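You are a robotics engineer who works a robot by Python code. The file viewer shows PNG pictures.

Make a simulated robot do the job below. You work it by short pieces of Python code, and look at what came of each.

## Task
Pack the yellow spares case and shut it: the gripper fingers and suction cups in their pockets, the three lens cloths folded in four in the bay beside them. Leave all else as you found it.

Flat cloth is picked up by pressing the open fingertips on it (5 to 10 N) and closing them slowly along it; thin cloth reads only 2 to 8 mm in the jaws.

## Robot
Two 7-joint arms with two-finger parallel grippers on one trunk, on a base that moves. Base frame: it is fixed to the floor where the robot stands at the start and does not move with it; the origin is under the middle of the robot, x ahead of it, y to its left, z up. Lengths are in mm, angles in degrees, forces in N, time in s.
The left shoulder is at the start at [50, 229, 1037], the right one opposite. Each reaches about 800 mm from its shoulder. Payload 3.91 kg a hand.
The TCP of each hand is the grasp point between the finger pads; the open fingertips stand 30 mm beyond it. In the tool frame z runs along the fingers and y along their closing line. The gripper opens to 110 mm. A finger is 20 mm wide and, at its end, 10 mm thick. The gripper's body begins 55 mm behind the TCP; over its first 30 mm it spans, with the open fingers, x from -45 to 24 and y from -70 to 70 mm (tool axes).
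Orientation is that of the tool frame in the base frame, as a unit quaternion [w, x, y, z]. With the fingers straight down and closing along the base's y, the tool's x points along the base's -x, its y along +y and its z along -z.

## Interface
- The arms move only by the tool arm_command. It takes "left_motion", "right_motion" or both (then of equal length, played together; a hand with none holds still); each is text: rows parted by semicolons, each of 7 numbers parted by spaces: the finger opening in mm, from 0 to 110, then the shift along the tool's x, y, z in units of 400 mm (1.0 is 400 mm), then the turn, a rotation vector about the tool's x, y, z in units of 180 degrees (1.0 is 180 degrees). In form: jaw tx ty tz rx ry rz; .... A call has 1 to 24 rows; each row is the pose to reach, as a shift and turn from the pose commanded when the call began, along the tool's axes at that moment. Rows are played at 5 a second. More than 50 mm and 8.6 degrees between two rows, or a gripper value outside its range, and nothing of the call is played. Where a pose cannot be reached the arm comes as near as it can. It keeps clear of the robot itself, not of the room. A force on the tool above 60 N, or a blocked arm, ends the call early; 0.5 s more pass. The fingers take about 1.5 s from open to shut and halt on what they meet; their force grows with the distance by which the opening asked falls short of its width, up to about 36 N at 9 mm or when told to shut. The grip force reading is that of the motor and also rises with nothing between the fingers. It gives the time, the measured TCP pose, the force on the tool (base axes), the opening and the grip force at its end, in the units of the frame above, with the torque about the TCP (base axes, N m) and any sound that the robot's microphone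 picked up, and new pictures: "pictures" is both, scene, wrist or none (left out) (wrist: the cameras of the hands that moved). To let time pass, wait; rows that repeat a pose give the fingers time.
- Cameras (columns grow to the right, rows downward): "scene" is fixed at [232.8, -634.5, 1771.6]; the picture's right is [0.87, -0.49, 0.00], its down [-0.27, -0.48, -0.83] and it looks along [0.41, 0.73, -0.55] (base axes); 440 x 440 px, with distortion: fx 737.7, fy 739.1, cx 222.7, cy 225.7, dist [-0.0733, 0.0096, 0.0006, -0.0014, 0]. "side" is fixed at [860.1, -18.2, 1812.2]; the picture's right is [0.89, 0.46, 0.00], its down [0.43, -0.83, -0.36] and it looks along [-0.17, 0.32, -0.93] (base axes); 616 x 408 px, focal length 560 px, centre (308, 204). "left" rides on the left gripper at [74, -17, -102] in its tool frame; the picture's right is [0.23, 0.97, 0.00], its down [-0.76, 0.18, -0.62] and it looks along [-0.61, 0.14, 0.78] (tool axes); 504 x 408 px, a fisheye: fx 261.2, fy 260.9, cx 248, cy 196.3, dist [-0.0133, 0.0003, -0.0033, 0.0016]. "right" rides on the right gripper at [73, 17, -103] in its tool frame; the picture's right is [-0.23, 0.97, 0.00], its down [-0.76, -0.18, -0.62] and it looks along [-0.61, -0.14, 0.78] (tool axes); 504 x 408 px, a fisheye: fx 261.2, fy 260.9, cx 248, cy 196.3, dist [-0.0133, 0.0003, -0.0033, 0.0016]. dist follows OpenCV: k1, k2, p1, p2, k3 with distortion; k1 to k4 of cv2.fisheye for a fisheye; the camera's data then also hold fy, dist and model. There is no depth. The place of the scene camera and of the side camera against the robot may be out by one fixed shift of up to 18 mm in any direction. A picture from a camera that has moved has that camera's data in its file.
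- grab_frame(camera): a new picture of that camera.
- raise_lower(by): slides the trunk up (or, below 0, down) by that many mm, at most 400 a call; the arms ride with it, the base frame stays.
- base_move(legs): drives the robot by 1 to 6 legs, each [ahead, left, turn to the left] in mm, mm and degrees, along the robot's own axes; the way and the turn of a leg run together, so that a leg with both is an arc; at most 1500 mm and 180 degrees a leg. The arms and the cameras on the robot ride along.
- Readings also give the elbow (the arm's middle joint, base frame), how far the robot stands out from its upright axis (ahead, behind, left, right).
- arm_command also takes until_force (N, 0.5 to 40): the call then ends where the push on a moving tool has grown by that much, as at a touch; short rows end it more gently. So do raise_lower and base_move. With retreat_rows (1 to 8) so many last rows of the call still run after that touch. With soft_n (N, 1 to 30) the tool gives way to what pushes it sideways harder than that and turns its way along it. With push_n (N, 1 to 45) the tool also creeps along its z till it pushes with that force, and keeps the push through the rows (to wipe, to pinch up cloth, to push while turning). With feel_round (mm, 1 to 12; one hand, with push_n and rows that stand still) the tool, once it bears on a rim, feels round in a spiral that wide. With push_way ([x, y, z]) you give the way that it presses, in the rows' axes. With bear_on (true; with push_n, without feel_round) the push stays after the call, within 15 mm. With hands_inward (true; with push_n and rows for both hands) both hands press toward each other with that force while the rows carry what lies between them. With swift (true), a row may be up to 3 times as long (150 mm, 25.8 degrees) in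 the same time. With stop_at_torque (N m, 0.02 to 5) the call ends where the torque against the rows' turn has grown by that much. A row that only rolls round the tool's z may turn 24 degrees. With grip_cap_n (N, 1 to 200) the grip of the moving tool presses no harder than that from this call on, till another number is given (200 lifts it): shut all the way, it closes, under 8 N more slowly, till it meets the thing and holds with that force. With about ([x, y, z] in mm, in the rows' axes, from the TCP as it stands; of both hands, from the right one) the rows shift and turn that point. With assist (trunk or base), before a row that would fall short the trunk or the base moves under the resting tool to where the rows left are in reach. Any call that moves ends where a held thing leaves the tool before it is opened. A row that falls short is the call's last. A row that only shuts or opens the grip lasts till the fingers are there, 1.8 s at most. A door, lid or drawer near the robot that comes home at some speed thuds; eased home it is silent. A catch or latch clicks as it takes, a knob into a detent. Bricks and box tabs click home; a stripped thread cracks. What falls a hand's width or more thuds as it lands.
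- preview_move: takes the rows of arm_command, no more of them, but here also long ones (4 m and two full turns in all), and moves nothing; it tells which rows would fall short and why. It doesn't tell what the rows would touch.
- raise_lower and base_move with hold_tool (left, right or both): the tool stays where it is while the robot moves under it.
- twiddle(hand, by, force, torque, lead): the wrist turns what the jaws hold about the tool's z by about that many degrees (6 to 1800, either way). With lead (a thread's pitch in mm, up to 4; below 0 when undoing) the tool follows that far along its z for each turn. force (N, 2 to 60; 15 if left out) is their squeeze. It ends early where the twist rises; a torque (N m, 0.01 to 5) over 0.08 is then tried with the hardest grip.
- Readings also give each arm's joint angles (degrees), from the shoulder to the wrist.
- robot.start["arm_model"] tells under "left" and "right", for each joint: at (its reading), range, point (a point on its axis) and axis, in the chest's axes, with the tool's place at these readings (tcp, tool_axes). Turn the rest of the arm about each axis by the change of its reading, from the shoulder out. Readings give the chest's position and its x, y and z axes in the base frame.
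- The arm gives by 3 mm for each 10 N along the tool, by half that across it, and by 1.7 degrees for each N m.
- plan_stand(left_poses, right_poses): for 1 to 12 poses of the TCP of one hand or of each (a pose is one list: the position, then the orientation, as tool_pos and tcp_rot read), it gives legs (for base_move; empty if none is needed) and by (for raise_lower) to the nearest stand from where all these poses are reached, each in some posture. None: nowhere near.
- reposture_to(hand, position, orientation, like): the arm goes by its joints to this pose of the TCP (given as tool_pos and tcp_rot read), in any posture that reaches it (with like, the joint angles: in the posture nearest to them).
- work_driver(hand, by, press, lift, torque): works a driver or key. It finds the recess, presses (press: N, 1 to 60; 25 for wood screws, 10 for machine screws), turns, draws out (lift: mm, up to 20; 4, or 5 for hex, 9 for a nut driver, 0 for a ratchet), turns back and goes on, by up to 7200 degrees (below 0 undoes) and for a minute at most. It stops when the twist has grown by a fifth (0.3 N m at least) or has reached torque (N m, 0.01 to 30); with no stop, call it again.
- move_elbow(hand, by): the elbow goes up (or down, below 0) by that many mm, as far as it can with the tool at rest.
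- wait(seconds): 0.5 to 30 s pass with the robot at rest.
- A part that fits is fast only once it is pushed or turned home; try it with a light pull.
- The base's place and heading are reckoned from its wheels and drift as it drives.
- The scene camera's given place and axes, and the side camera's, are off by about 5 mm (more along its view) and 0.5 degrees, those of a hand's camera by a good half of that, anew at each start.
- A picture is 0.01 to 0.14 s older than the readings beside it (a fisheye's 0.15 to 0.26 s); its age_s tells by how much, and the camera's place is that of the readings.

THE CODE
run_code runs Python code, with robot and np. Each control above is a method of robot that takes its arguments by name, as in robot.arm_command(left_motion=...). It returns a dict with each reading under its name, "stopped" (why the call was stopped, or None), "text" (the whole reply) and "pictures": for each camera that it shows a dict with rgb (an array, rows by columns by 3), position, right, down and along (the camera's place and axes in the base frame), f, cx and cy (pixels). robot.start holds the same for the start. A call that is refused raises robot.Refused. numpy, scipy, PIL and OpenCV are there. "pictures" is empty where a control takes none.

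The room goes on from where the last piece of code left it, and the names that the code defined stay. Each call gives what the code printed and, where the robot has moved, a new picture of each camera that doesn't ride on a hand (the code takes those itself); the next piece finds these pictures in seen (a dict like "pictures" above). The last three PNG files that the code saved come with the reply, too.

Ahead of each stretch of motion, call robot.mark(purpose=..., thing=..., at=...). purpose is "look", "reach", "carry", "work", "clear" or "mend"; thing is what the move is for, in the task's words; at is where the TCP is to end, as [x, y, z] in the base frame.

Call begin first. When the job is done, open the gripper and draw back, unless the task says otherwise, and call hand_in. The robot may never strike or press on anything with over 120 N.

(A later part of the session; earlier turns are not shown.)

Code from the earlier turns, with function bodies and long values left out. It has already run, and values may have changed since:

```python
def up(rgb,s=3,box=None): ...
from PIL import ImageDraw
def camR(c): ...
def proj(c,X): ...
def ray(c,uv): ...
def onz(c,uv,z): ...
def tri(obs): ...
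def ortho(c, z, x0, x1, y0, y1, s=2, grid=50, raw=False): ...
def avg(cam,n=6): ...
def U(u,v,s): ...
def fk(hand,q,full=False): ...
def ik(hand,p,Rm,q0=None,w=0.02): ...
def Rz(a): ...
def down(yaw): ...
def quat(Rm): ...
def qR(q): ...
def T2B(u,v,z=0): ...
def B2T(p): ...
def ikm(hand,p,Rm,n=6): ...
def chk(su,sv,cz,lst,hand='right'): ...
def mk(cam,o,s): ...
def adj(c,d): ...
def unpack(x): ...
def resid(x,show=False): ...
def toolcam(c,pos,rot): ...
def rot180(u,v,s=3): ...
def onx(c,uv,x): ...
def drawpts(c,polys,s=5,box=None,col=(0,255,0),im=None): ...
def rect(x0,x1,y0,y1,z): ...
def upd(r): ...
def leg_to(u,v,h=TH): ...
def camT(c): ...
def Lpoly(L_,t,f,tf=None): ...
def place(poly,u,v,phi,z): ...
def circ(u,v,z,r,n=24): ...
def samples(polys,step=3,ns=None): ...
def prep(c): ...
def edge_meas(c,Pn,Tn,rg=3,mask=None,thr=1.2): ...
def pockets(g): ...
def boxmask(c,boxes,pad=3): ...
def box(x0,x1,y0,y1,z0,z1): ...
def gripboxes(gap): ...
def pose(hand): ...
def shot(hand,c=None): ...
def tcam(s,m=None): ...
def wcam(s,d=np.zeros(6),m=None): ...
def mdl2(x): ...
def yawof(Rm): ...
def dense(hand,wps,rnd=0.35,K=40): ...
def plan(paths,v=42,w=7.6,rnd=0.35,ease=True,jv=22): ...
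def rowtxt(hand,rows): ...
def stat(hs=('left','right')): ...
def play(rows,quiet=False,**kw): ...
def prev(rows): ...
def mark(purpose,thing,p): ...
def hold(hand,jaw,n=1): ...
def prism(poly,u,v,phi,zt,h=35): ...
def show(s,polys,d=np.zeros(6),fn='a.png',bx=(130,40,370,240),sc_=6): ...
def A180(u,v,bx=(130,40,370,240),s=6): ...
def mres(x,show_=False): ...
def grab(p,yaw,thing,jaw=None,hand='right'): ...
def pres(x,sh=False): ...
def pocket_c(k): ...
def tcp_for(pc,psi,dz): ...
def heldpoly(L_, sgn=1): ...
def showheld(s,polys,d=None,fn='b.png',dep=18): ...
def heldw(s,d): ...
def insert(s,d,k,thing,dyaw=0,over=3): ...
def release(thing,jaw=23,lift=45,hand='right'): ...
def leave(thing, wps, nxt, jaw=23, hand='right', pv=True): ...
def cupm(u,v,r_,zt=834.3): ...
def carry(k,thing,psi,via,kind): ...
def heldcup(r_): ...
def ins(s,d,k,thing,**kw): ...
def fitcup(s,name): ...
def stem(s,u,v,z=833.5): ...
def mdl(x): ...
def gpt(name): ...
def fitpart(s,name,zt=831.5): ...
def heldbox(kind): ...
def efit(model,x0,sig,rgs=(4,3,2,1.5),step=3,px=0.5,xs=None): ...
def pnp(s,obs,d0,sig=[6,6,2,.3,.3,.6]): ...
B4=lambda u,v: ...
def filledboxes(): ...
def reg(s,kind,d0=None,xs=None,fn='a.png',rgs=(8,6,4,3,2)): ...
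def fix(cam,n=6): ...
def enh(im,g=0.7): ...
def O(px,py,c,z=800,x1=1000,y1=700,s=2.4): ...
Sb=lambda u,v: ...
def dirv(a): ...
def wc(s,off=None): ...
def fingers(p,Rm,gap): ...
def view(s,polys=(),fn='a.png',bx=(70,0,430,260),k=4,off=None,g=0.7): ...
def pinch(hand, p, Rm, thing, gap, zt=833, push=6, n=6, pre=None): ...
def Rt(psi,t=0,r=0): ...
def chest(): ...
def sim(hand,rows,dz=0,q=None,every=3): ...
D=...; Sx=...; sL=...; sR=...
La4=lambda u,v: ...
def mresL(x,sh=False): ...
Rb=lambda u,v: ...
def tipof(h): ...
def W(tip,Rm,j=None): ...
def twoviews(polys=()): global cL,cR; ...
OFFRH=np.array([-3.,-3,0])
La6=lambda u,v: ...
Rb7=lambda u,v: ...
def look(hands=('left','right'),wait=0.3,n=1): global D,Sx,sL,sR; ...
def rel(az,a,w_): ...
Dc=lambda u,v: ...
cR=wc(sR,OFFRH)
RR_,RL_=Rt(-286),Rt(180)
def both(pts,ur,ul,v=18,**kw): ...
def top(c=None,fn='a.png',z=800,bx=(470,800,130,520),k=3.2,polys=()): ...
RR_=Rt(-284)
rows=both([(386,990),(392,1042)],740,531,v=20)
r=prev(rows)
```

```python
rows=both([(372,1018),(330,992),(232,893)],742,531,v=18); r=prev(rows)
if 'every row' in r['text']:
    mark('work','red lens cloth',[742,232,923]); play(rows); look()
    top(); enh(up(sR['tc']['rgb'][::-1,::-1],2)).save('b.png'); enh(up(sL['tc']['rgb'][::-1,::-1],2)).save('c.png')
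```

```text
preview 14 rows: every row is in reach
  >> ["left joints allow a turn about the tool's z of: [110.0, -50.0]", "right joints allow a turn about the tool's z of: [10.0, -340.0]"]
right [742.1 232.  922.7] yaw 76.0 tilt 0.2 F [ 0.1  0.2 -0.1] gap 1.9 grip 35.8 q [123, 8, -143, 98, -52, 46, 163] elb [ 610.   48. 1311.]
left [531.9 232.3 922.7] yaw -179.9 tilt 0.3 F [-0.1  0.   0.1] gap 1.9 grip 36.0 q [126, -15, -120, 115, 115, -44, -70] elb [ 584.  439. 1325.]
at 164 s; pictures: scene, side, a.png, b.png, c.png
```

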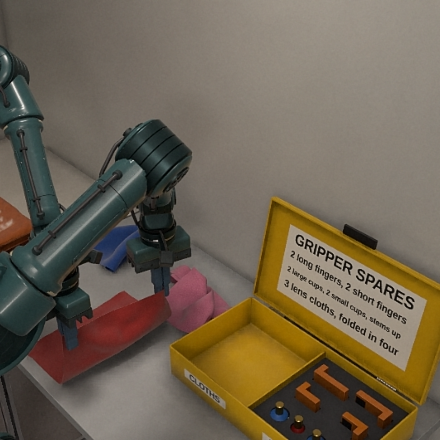

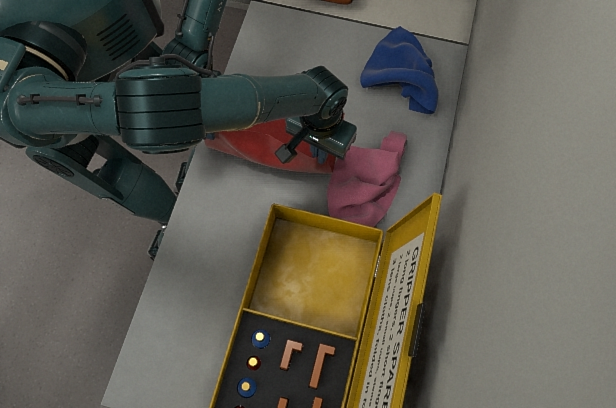

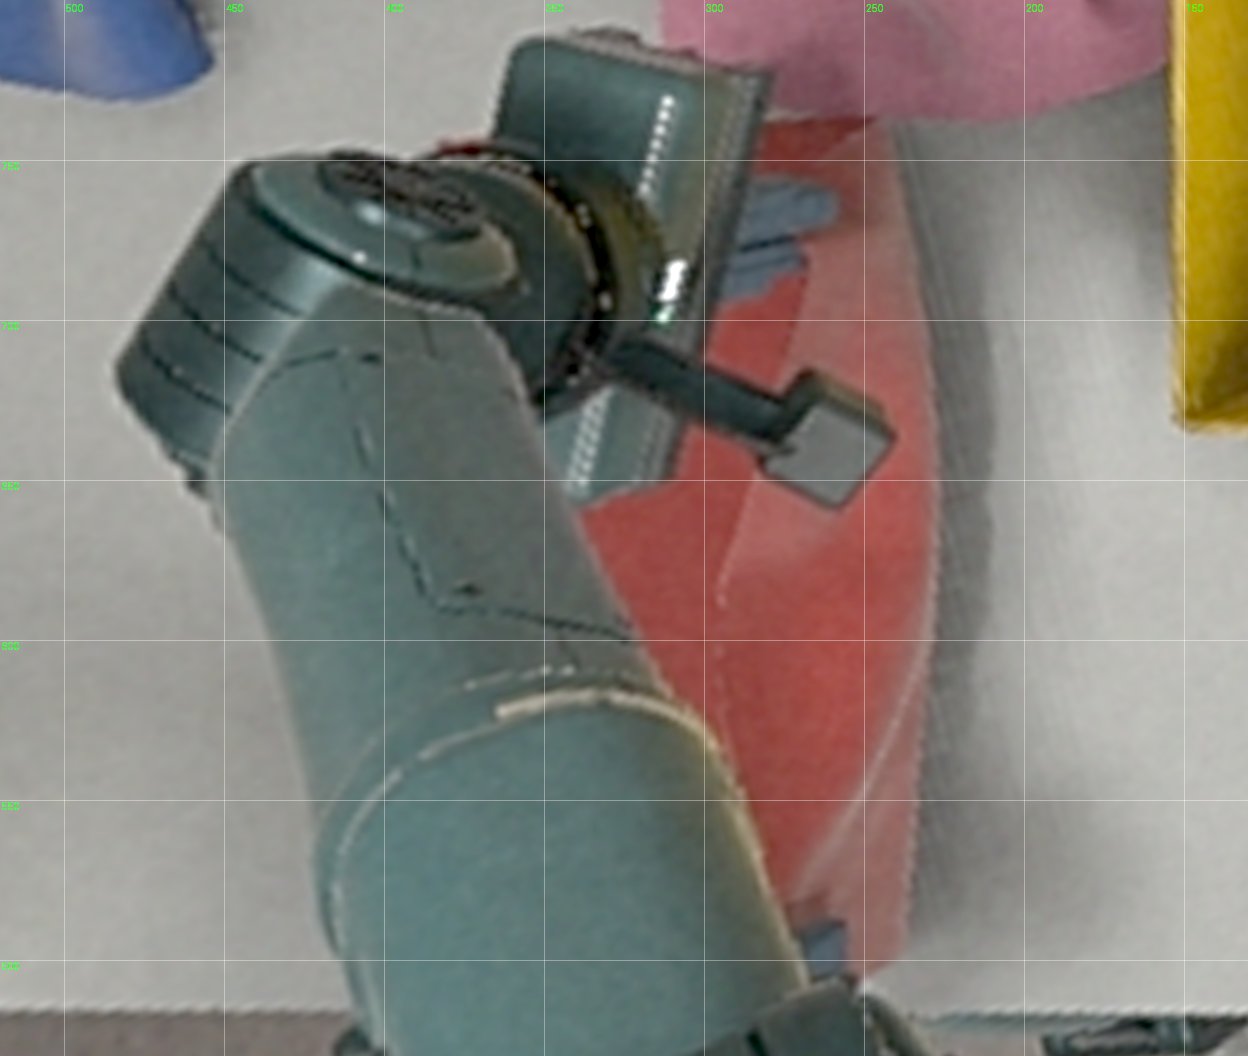

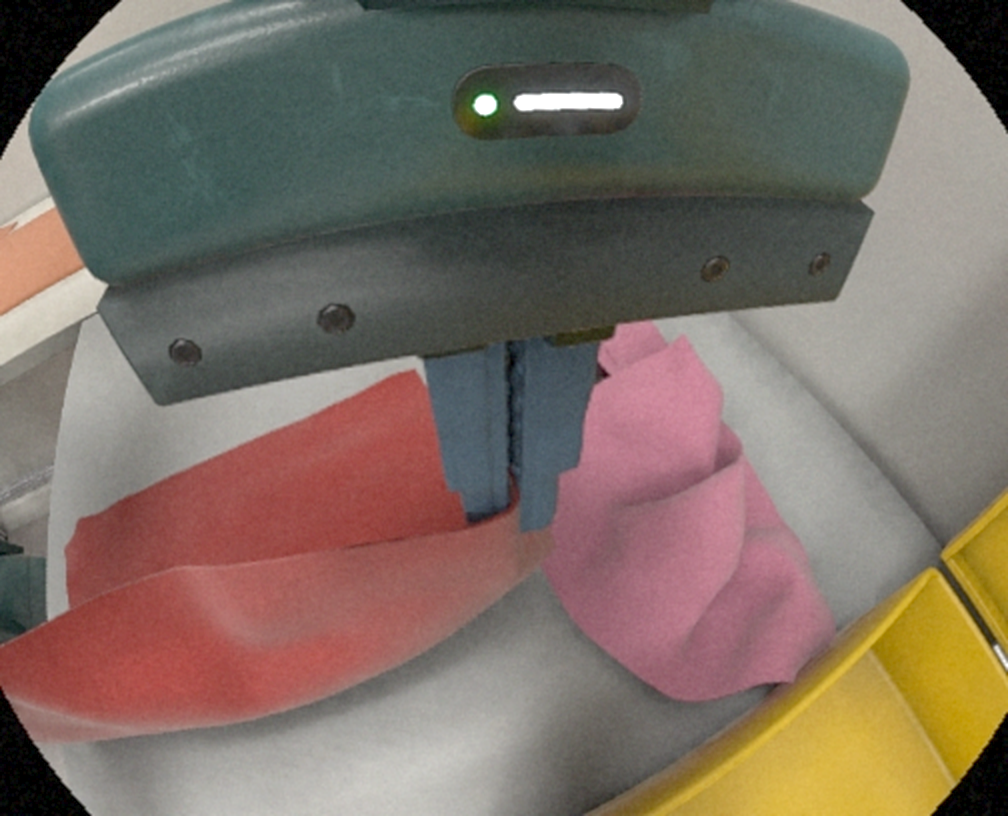

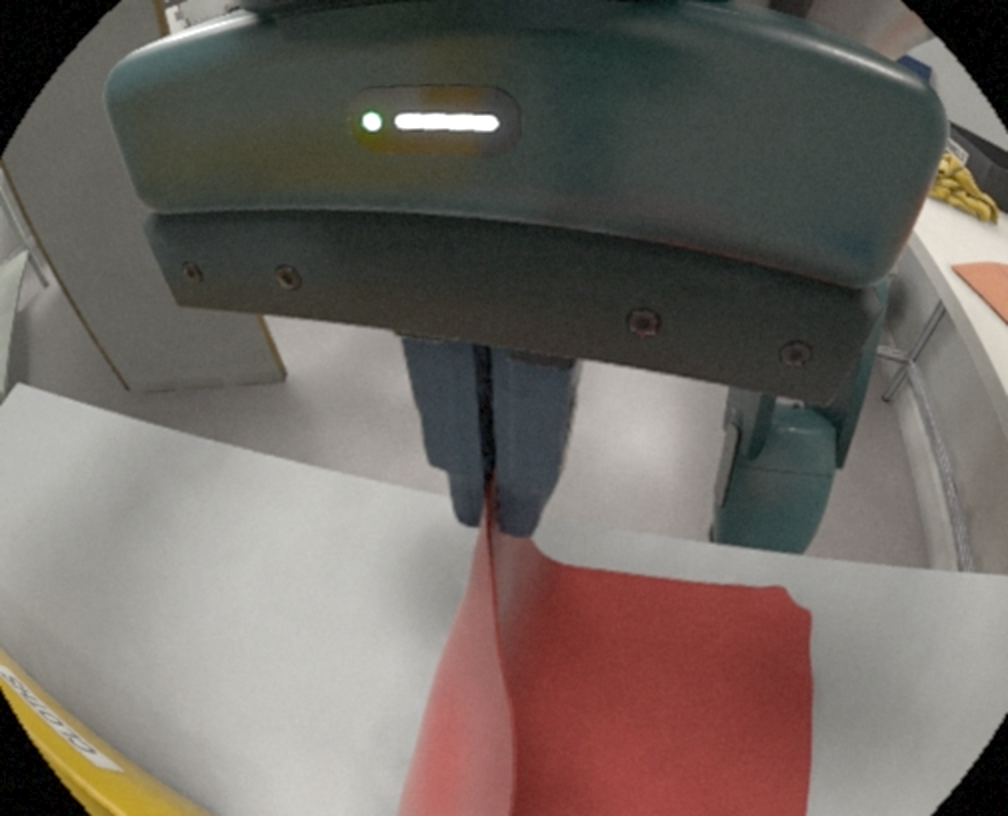

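```python
cL0=wc(sL,[0,0,0]); cR0=wc(sR,[0,0,0])
for p in [(416,370),(77,519),(64,549),(250,437)]: print('R',onz(cR0,rot180(*p,2),801).round())
for p in [(786,587),(811,611),(806,810),(570,566)]: print('L',onz(cL0,rot180(*p,2),801).round())
enh(up(sL['tc']['rgb'],10,(70,70,170,150)),0.6).rotate(180).save('a.png')
top(cR0,'b.png',801,(470,800,200,460))
```

```text
R [759. 386. 801.]
R [518. 379. 801.]
R [507. 361. 801.]
R [651. 384. 801.]
L [503. 366. 801.]
L [514. 381. 801.]
L [613. 384. 801.]
L [509. 257. 801.]
at 164 s; pictures: a.png, b.png
```

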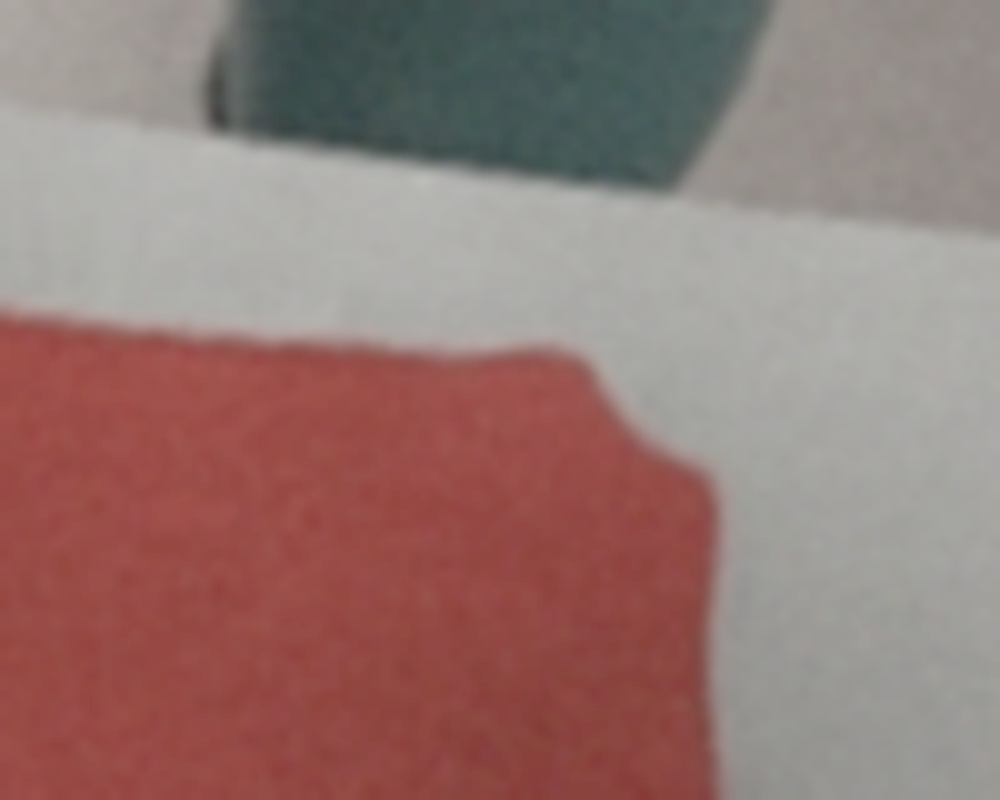

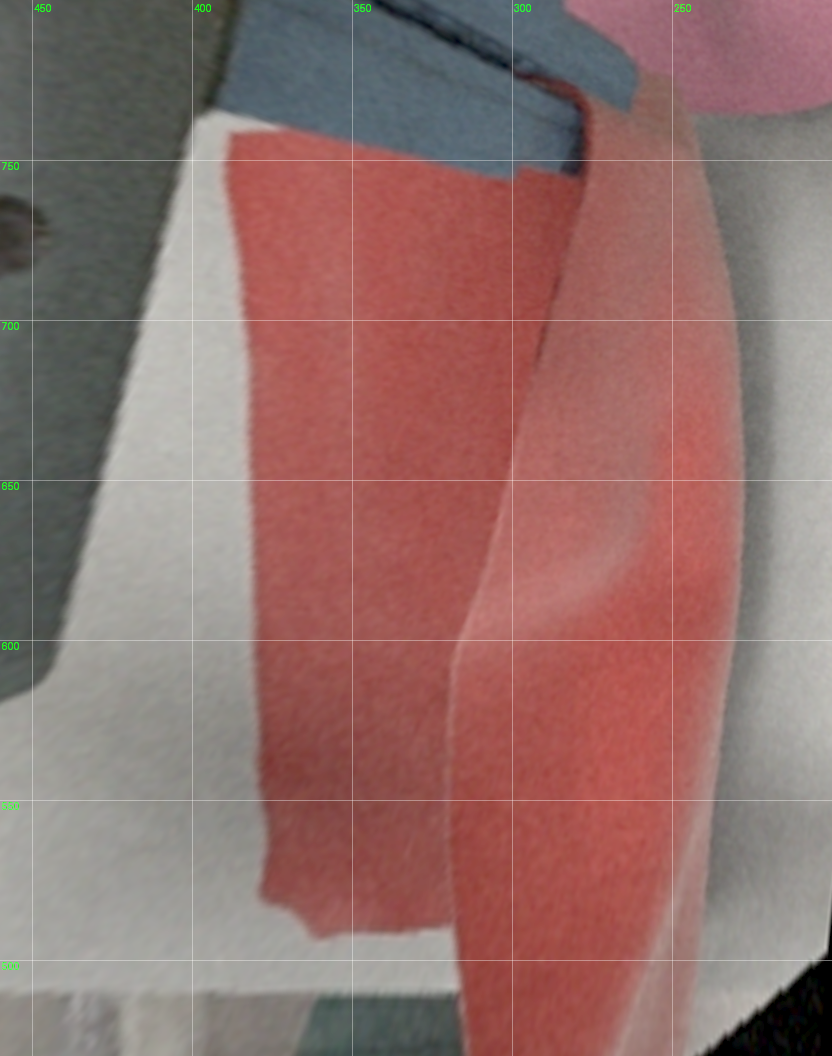

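```python
wr=[W([743,285,890],RR_),W([744,335,860],RR_),W([745,362,826],RR_),W([745,370,809],RR_)]
wl=[W([530,280,888],RL_),W([529,325,858],RL_),W([528,350,826],RL_),W([528,357,809],RL_)]
rows=plan({'right':wr,'left':wl},v=18); r=prev(rows)
if 'every row' in r['text']:
    mark('work','red lens cloth',wr[-1][0]); play(rows); look()
    top(); enh(up(sR['tc']['rgb'][::-1,::-1],2)).save('b.png'); enh(up(sL['tc']['rgb'][::-1,::-1],2)).save('c.png')
```

```text
preview 11 rows: every row is in reach
  >> ["left joints allow a turn about the tool's z of: [100.0, -260.0]", "right joints allow a turn about the tool's z of: [10.0, -350.0]"]
right [744.6 370.5 839.5] yaw 75.9 tilt 0.3 F [-0.2  0.2  0.4] gap 1.9 grip 35.9 q [103, -12, -135, 73, -57, 51, 171] elb [ 638.  155. 1210.]
left [526.8 356.7 839.2] yaw 180.0 tilt 0.3 F [-0.  -0.2  1.1] gap 1.9 grip 35.9 q [114, -4, -139, 131, 76, -37, -50] elb [ 628.  503. 1272.]
at 166 s; pictures: scene, side, a.png, b.png, c.png
```

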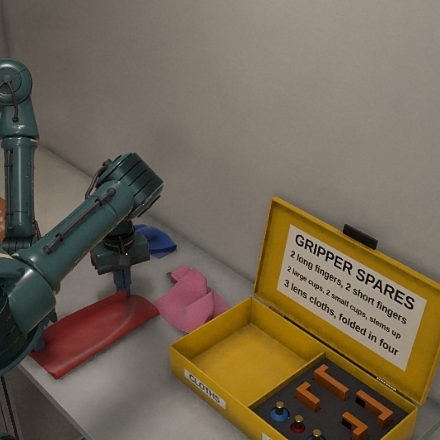

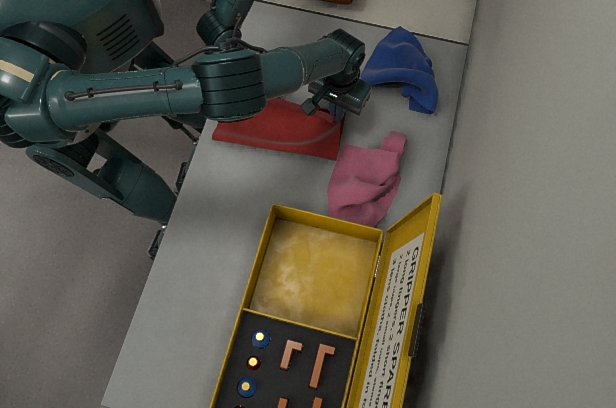

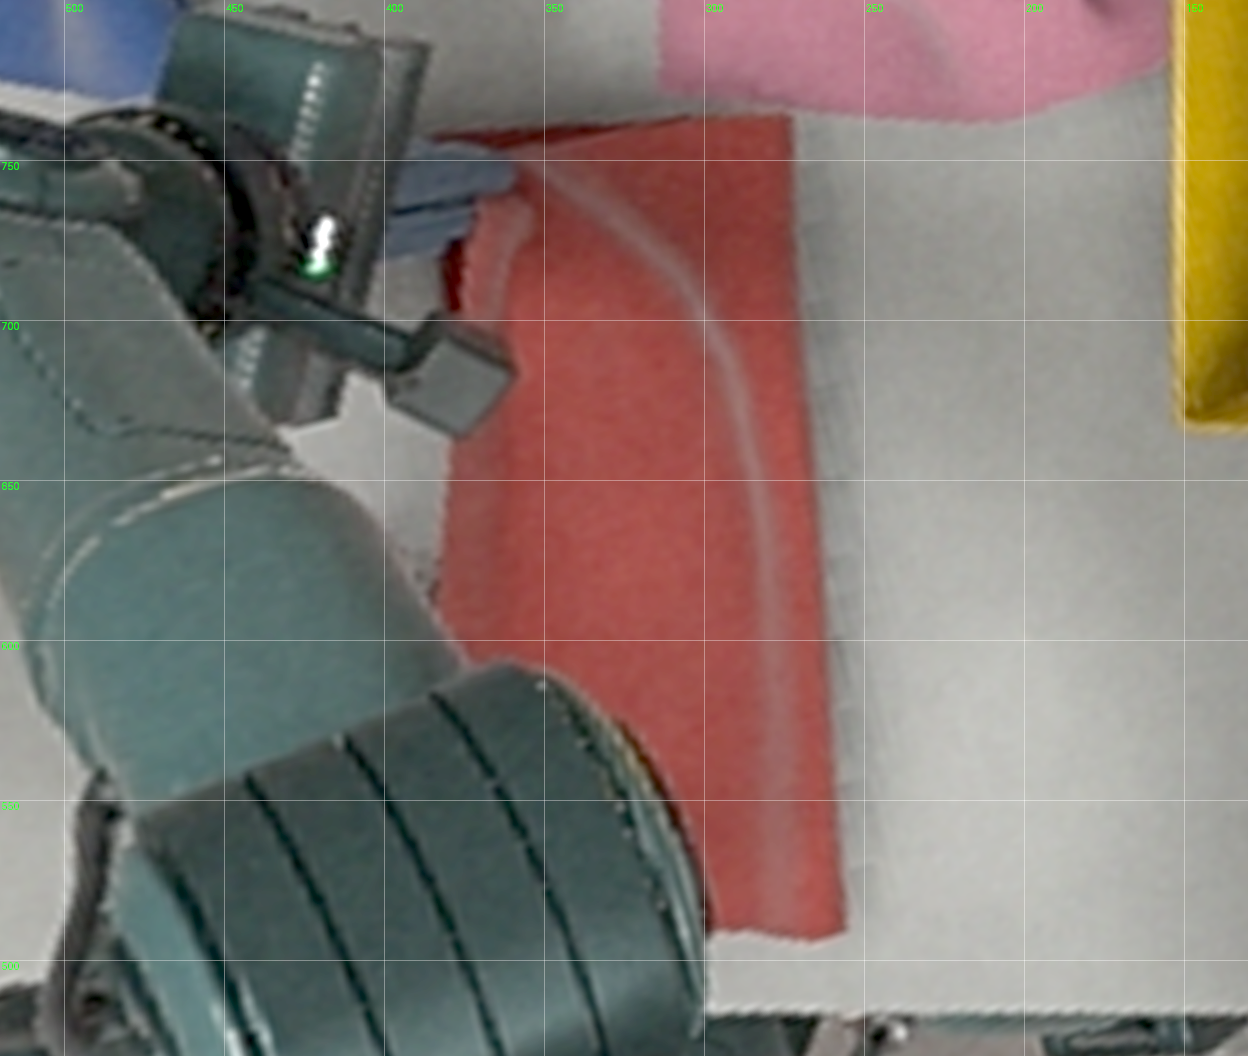

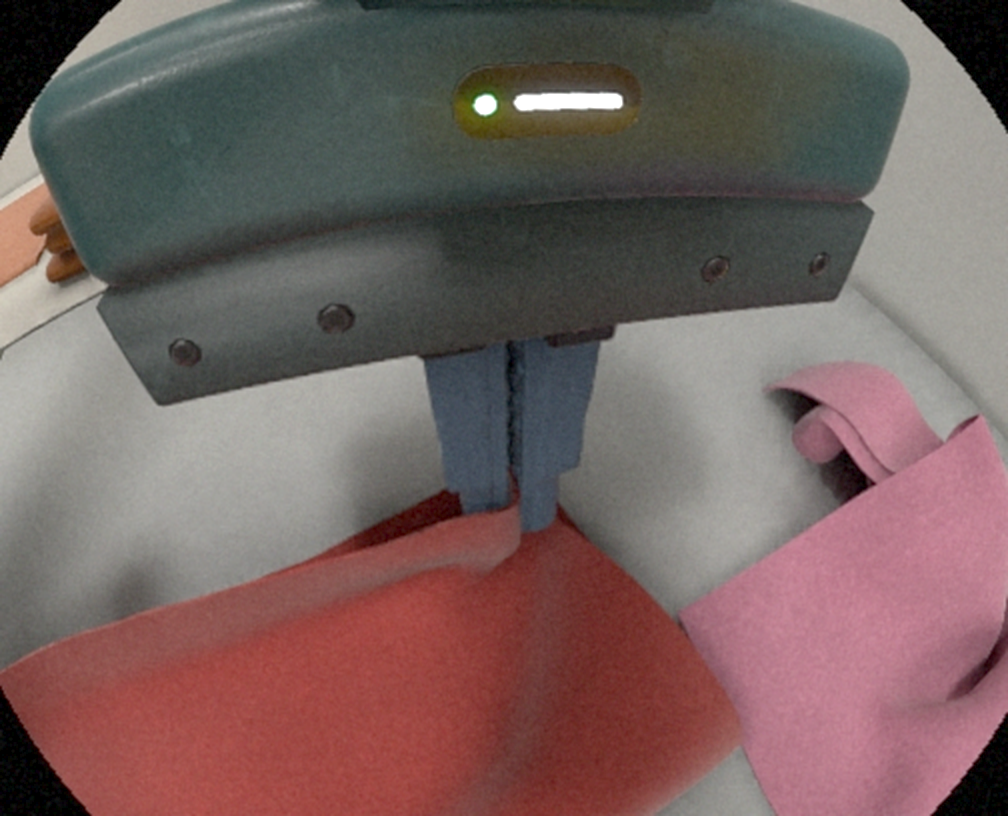

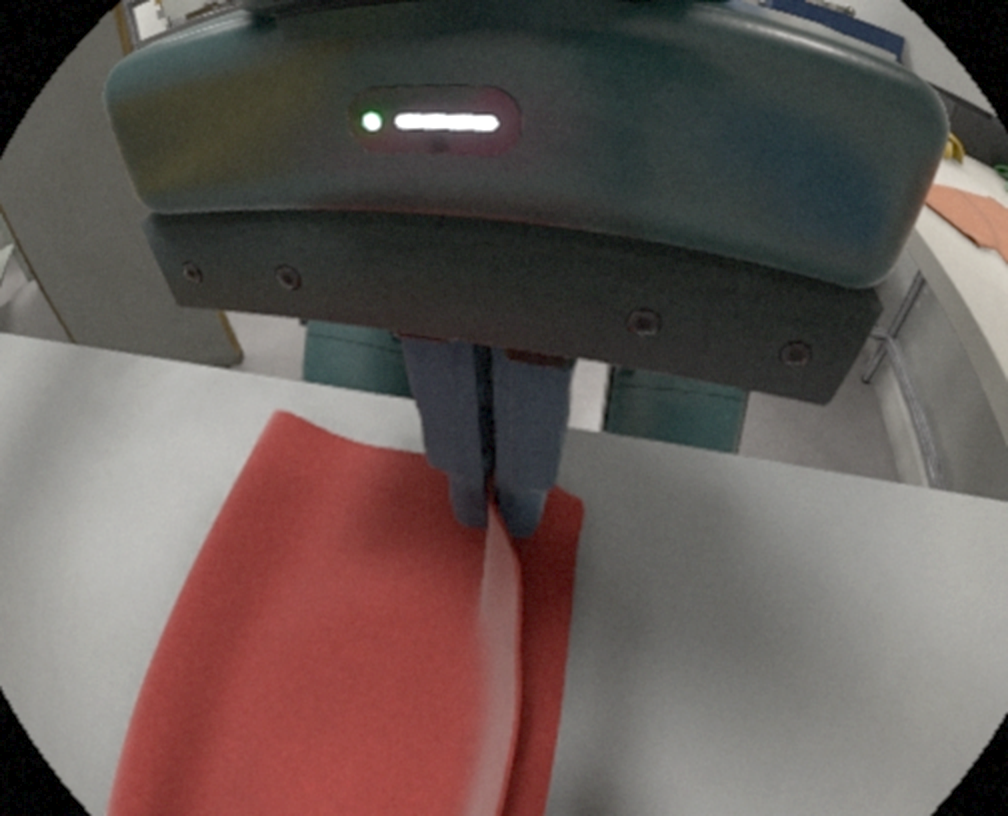

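```python
pr,Rr=pose('right'); pl,Rl=pose('left')
mark('clear','red lens cloth',pr+[0,0,50])
play({'right':[(pr,Rr,20)],'left':[(pl,Rl,20)]},quiet=True)
pr,Rr=pose('right'); pl,Rl=pose('left')
rows=plan({'right':[(pr+[0,3,55],Rr,22),([680,345,935],Rt(-275),32),([636,324,925],Rt(-270),40)],'left':[(pl+[0,4,55],Rl,22),([570,470,975],Rt(160,10),24),([640,590,1030],Rt(125,30),24)]},v=36); r=prev(rows)
if 'every row' in r['text']:
    play(rows); look(n=3)
    top(); enh(up(sR['tc']['rgb'][::-1,::-1],2)).save('b.png'); top(wc(sR,[0,0,0]),'c.png',804,(470,800,200,460))
```

```text
>> ["left joints allow a turn about the tool's z of: [100.0, -260.0]", "right joints allow a turn about the tool's z of: [10.0, -350.0]"]
preview 12 rows: left hand would fall short: row 5, 6, 7, 8, 9, 10, 11, 12 (row 5: joint 4 at its end (1 is at the shoulder); short by 28.0 mm and 5.0 degrees; another posture of the arm reaches the last pose; with assist the robot looks for a place from which the rows are in reach)
at 167 s; pictures: scene, side
```

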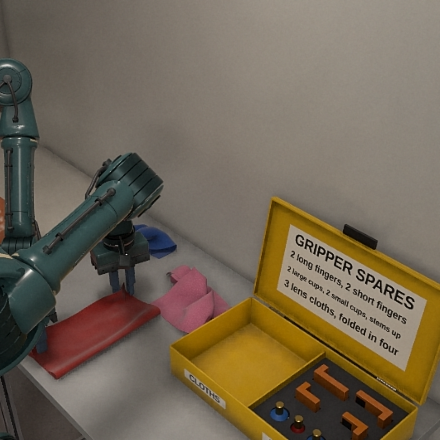

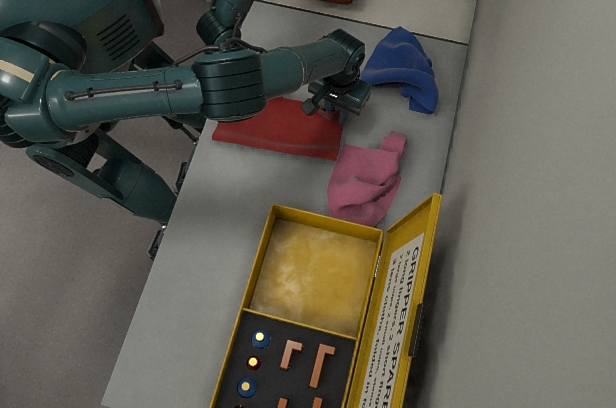

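```python
rows=plan({'right':[(pr+[0,3,55],Rr,22),([728,348,935],Rt(-278),30),([636,324,925],Rt(-270),40)],'left':[(pl+[4,4,52],Rl,22),([605,455,925],Rt(165,0),24),([720,590,1010],Rt(120,10),24)]},v=36); r=prev(rows); sim('left',rows['left'],every=2)
if 'every row' in r['text']:
    play(rows); look(n=3)
    top(); enh(up(sR['tc']['rgb'][::-1,::-1],2)).save('b.png'); top(wc(sR,[0,0,0]),'c.png',804,(470,800,200,460))
```

```text
preview 13 rows: left hand would fall short: row 11, 12, 13 (row 11: joint 7 at its end (1 is at the shoulder); short by 9.0 mm and 2.0 degrees; another posture of the arm reaches the last pose; with assist the robot looks for a place from which the rows are in reach)
   [528. 358. 855.] 0 [117, -2, -137, 132, 80, -37, -52] elb [ 622.  510. 1287.]
   [551. 387. 900.] 0 [125, 9, -137, 136, 92, -39, -73] elb [ 601.  570. 1324.]
   [591. 437. 919.] 0 [129, 22, -142, 134, 98, -42, -100] elb [ 577.  641. 1329.]
   [625. 478. 940.] 0 [133, 34, -145, 132, 102, -47, -126] elb [ 546.  698. 1325.]
   [659. 518. 965.] 0 [136, 45, -145, 127, 104, -54, -153] elb [ 510.  749. 1308.]
   [694. 559. 991.] 13 [97, 65, -94, 121, 91, -84, -170] elb [ 489.  808. 1175.]
   [ 711.  580. 1004.] 41 [107, 64, -104, 121, 90, -81, -170] elb [ 486.  807. 1198.]
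   [ 720.  590. 1010.] 54 [120, 63, -119, 122, 90, -74, -170] elb [ 481.  804. 1229.]
at 167 s; pictures: scene, side
```

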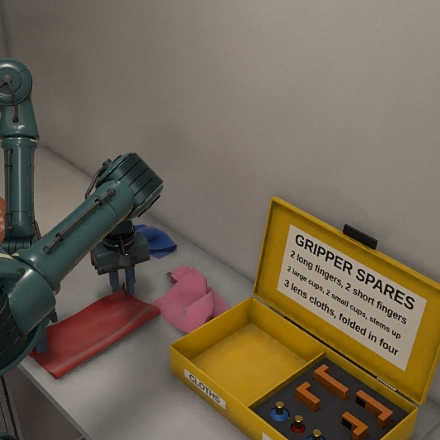

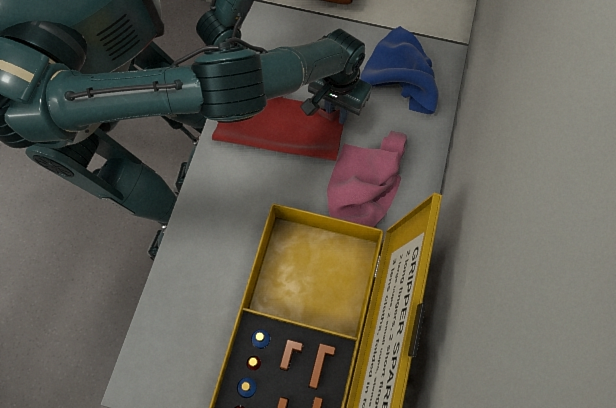

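```python
rows=plan({'right':[(pr+[0,3,55],Rr,22),([728,348,935],Rt(-278),30),([636,324,925],Rt(-270),40)],'left':[(pl+[4,4,52],Rl,22),([605,455,930],Rt(176,0),24),([680,560,1030],Rt(170,0),24)]},v=36); r=prev(rows)
if 'every row' in r['text']:
    play(rows); look(n=3)
    top(); enh(up(sR['tc']['rgb'][::-1,::-1],2)).save('b.png'); top(wc(sR,[0,0,0]),'c.png',804,(470,800,200,460))
```

```text
preview 11 rows: every row is in reach
  >> ["left joints allow a turn about the tool's z of: [30.0, -310.0]", "right joints allow a turn about the tool's z of: [20.0, -350.0]"]
right [635.9 323.3 924.9] yaw 89.7 tilt 0.0 F [ 0.1  0.2 -0.3] gap 39.8 grip 0.0 q [128, -6, -134, 109, -54, 40, 173] elb [ 592.  123. 1335.]
left [ 681.2  559.2 1030.5] yaw 170.0 tilt 0.1 F [0.2 0.3 0.1] gap 22.8 grip 0.1 q [129, 57, -124, 118, 108, -80, -136] elb [ 490.  787. 1264.]
at 169 s; pictures: scene, side, a.png, b.png, c.png
```

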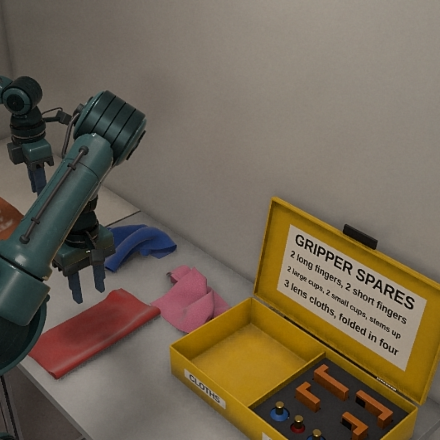

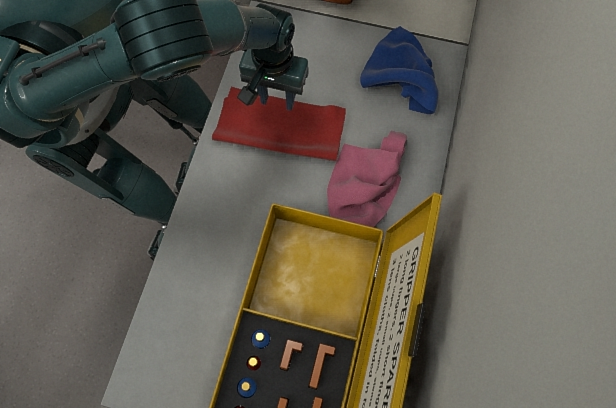

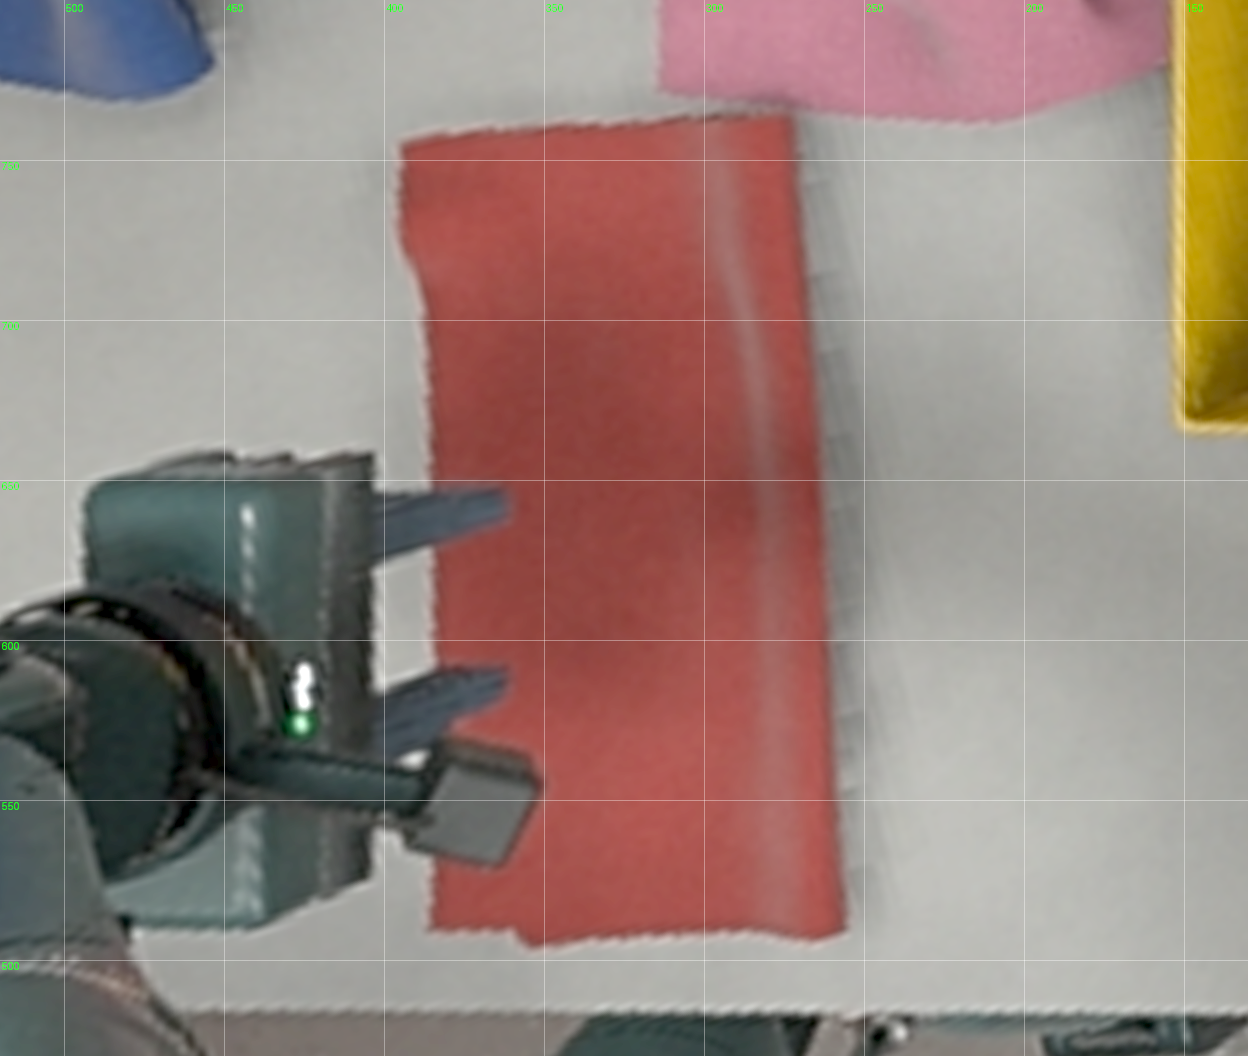

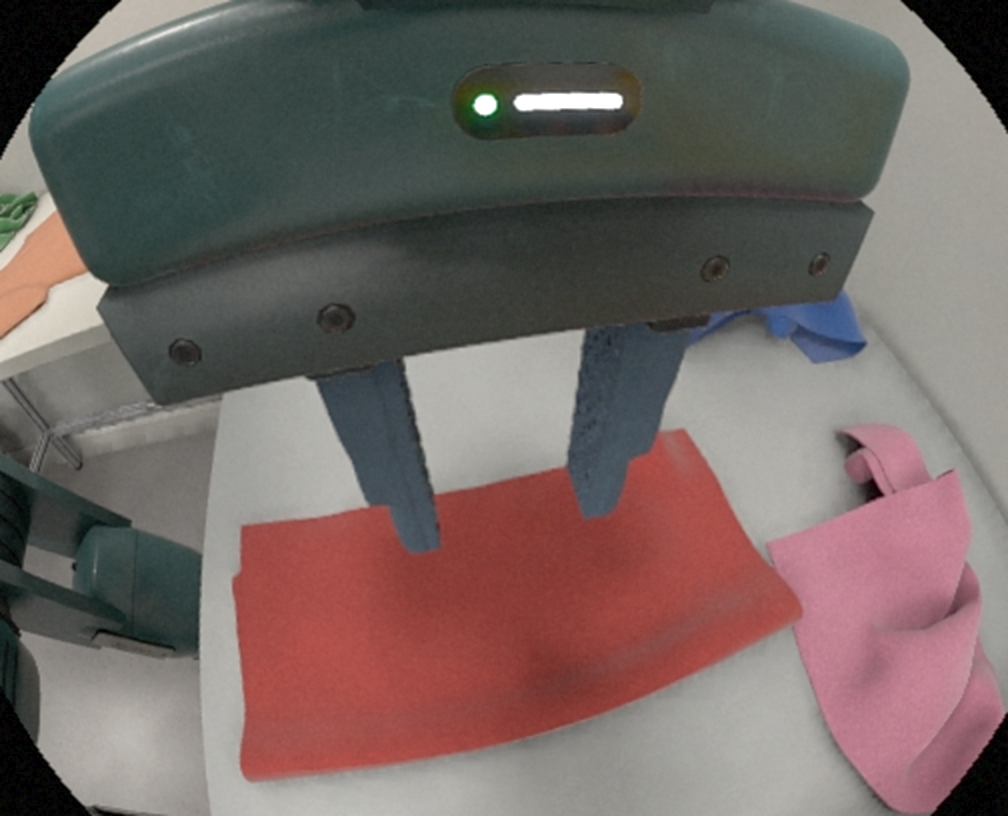

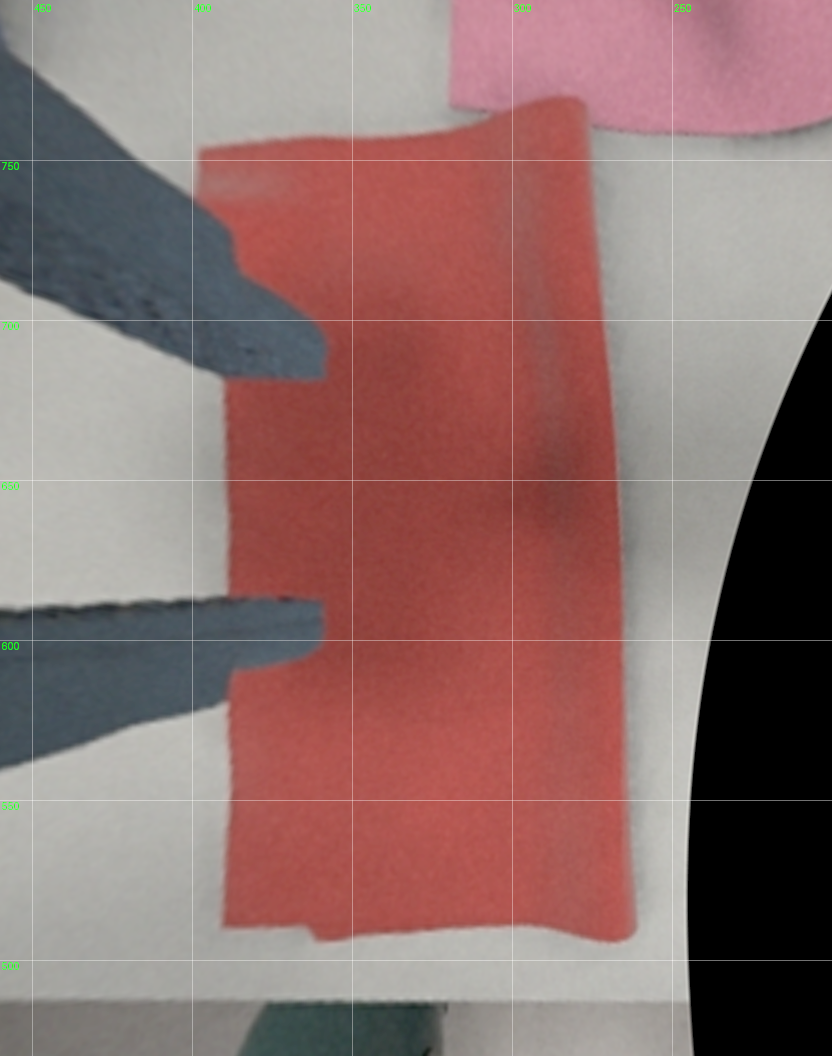

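```python
s=pinch('right',[633.5,328],-267,'red lens cloth',50,zt=837,push=8,n=8); sR=s
enh(up(sR['tc']['rgb'][::-1,::-1],2.5)).save('b.png'); D=fix('side',2); Sx=fix('scene',2); enh(up(Sx['rgb'],6,(0,240,200,400)),0.6).save('c.png')
```

```text
>> ["right joints allow a turn about the tool's z of: [0.0, -350.0]"]
  >> ["right joints allow a turn about the tool's z of: [0.0, -350.0]"]
right [634.1 328.5 831.2] yaw 93.2 tilt 0.3 F [0.1 0.8 7.8] gap 8.9 grip 29.7 q [118, -18, -145, 104, -58, 28, 173] elb [ 606.  182. 1282.]
at 175 s; pictures: scene, side, b.png, c.png
```

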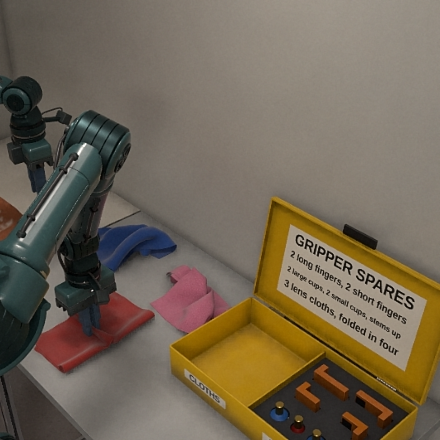

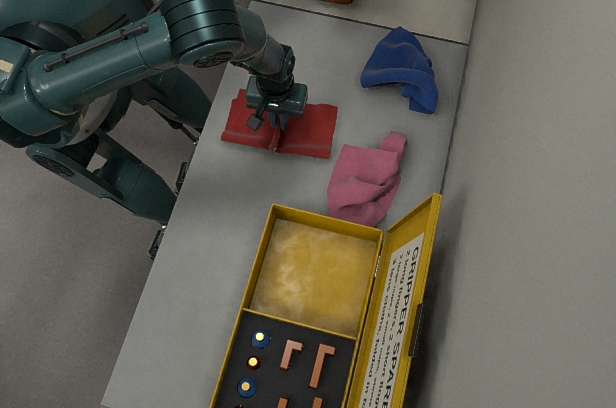

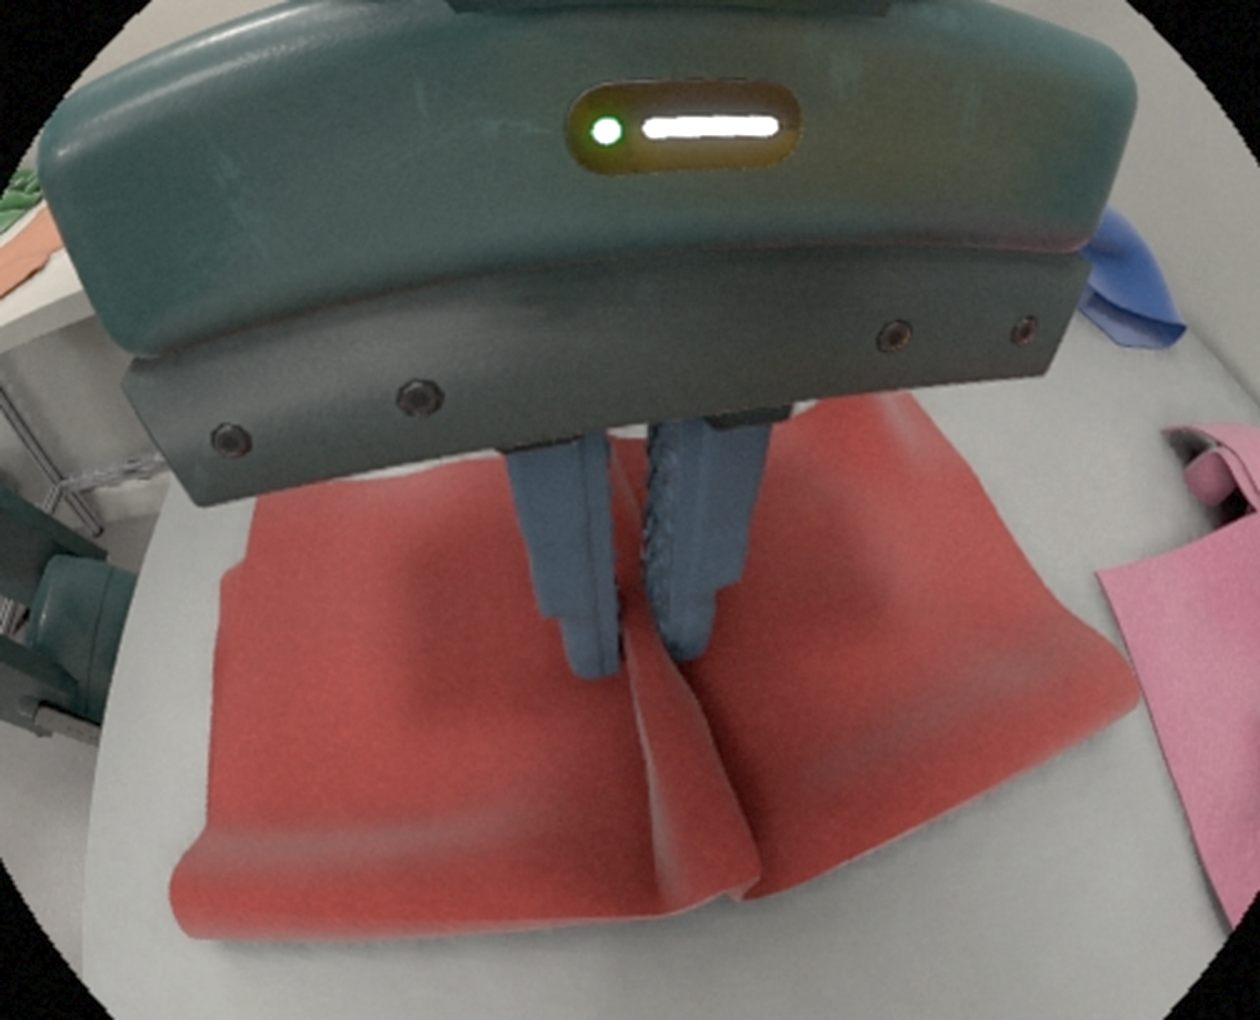

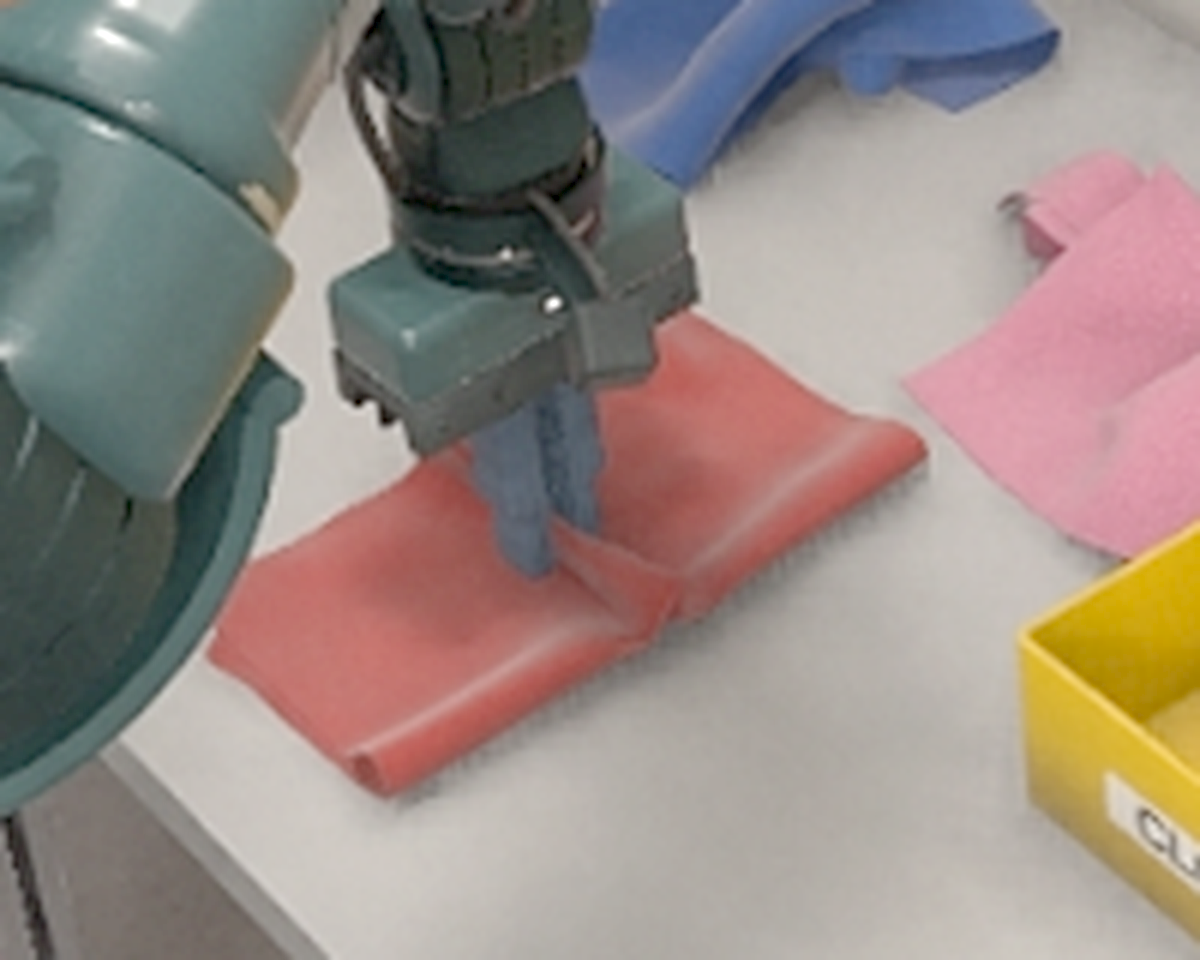

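```python
p,Rm=pose('right')
rows=plan({'right':[(p+[0,0,70],Rt(-262)),([650,305,990],Rt(-235))]},v=16,w=5); r=prev(rows)
mark('carry','red lens cloth',[650,305,990]); play(rows); look(wait=.5)
enh(up(D['rgb'],7,(210,40,370,190)),0.6).save('a.png'); enh(up(sR['tc']['rgb'][::-1,::-1],2)).save('b.png'); enh(up(Sx['rgb'],6,(20,220,200,380)),0.6).save('c.png')
```

```text
preview 12 rows: every row is in reach
  >> ["right joints allow a turn about the tool's z of: [70.0, -320.0]"]
right [650.  304.4 987.7] yaw 125.2 tilt 0.6 F [-0.1  0.2 -0.7] gap 8.4 grip 28.2 q [130, 5, -127, 110, -54, 52, 133] elb [ 586.   66. 1350.]
at 178 s; pictures: scene, side, a.png, b.png, c.png
```

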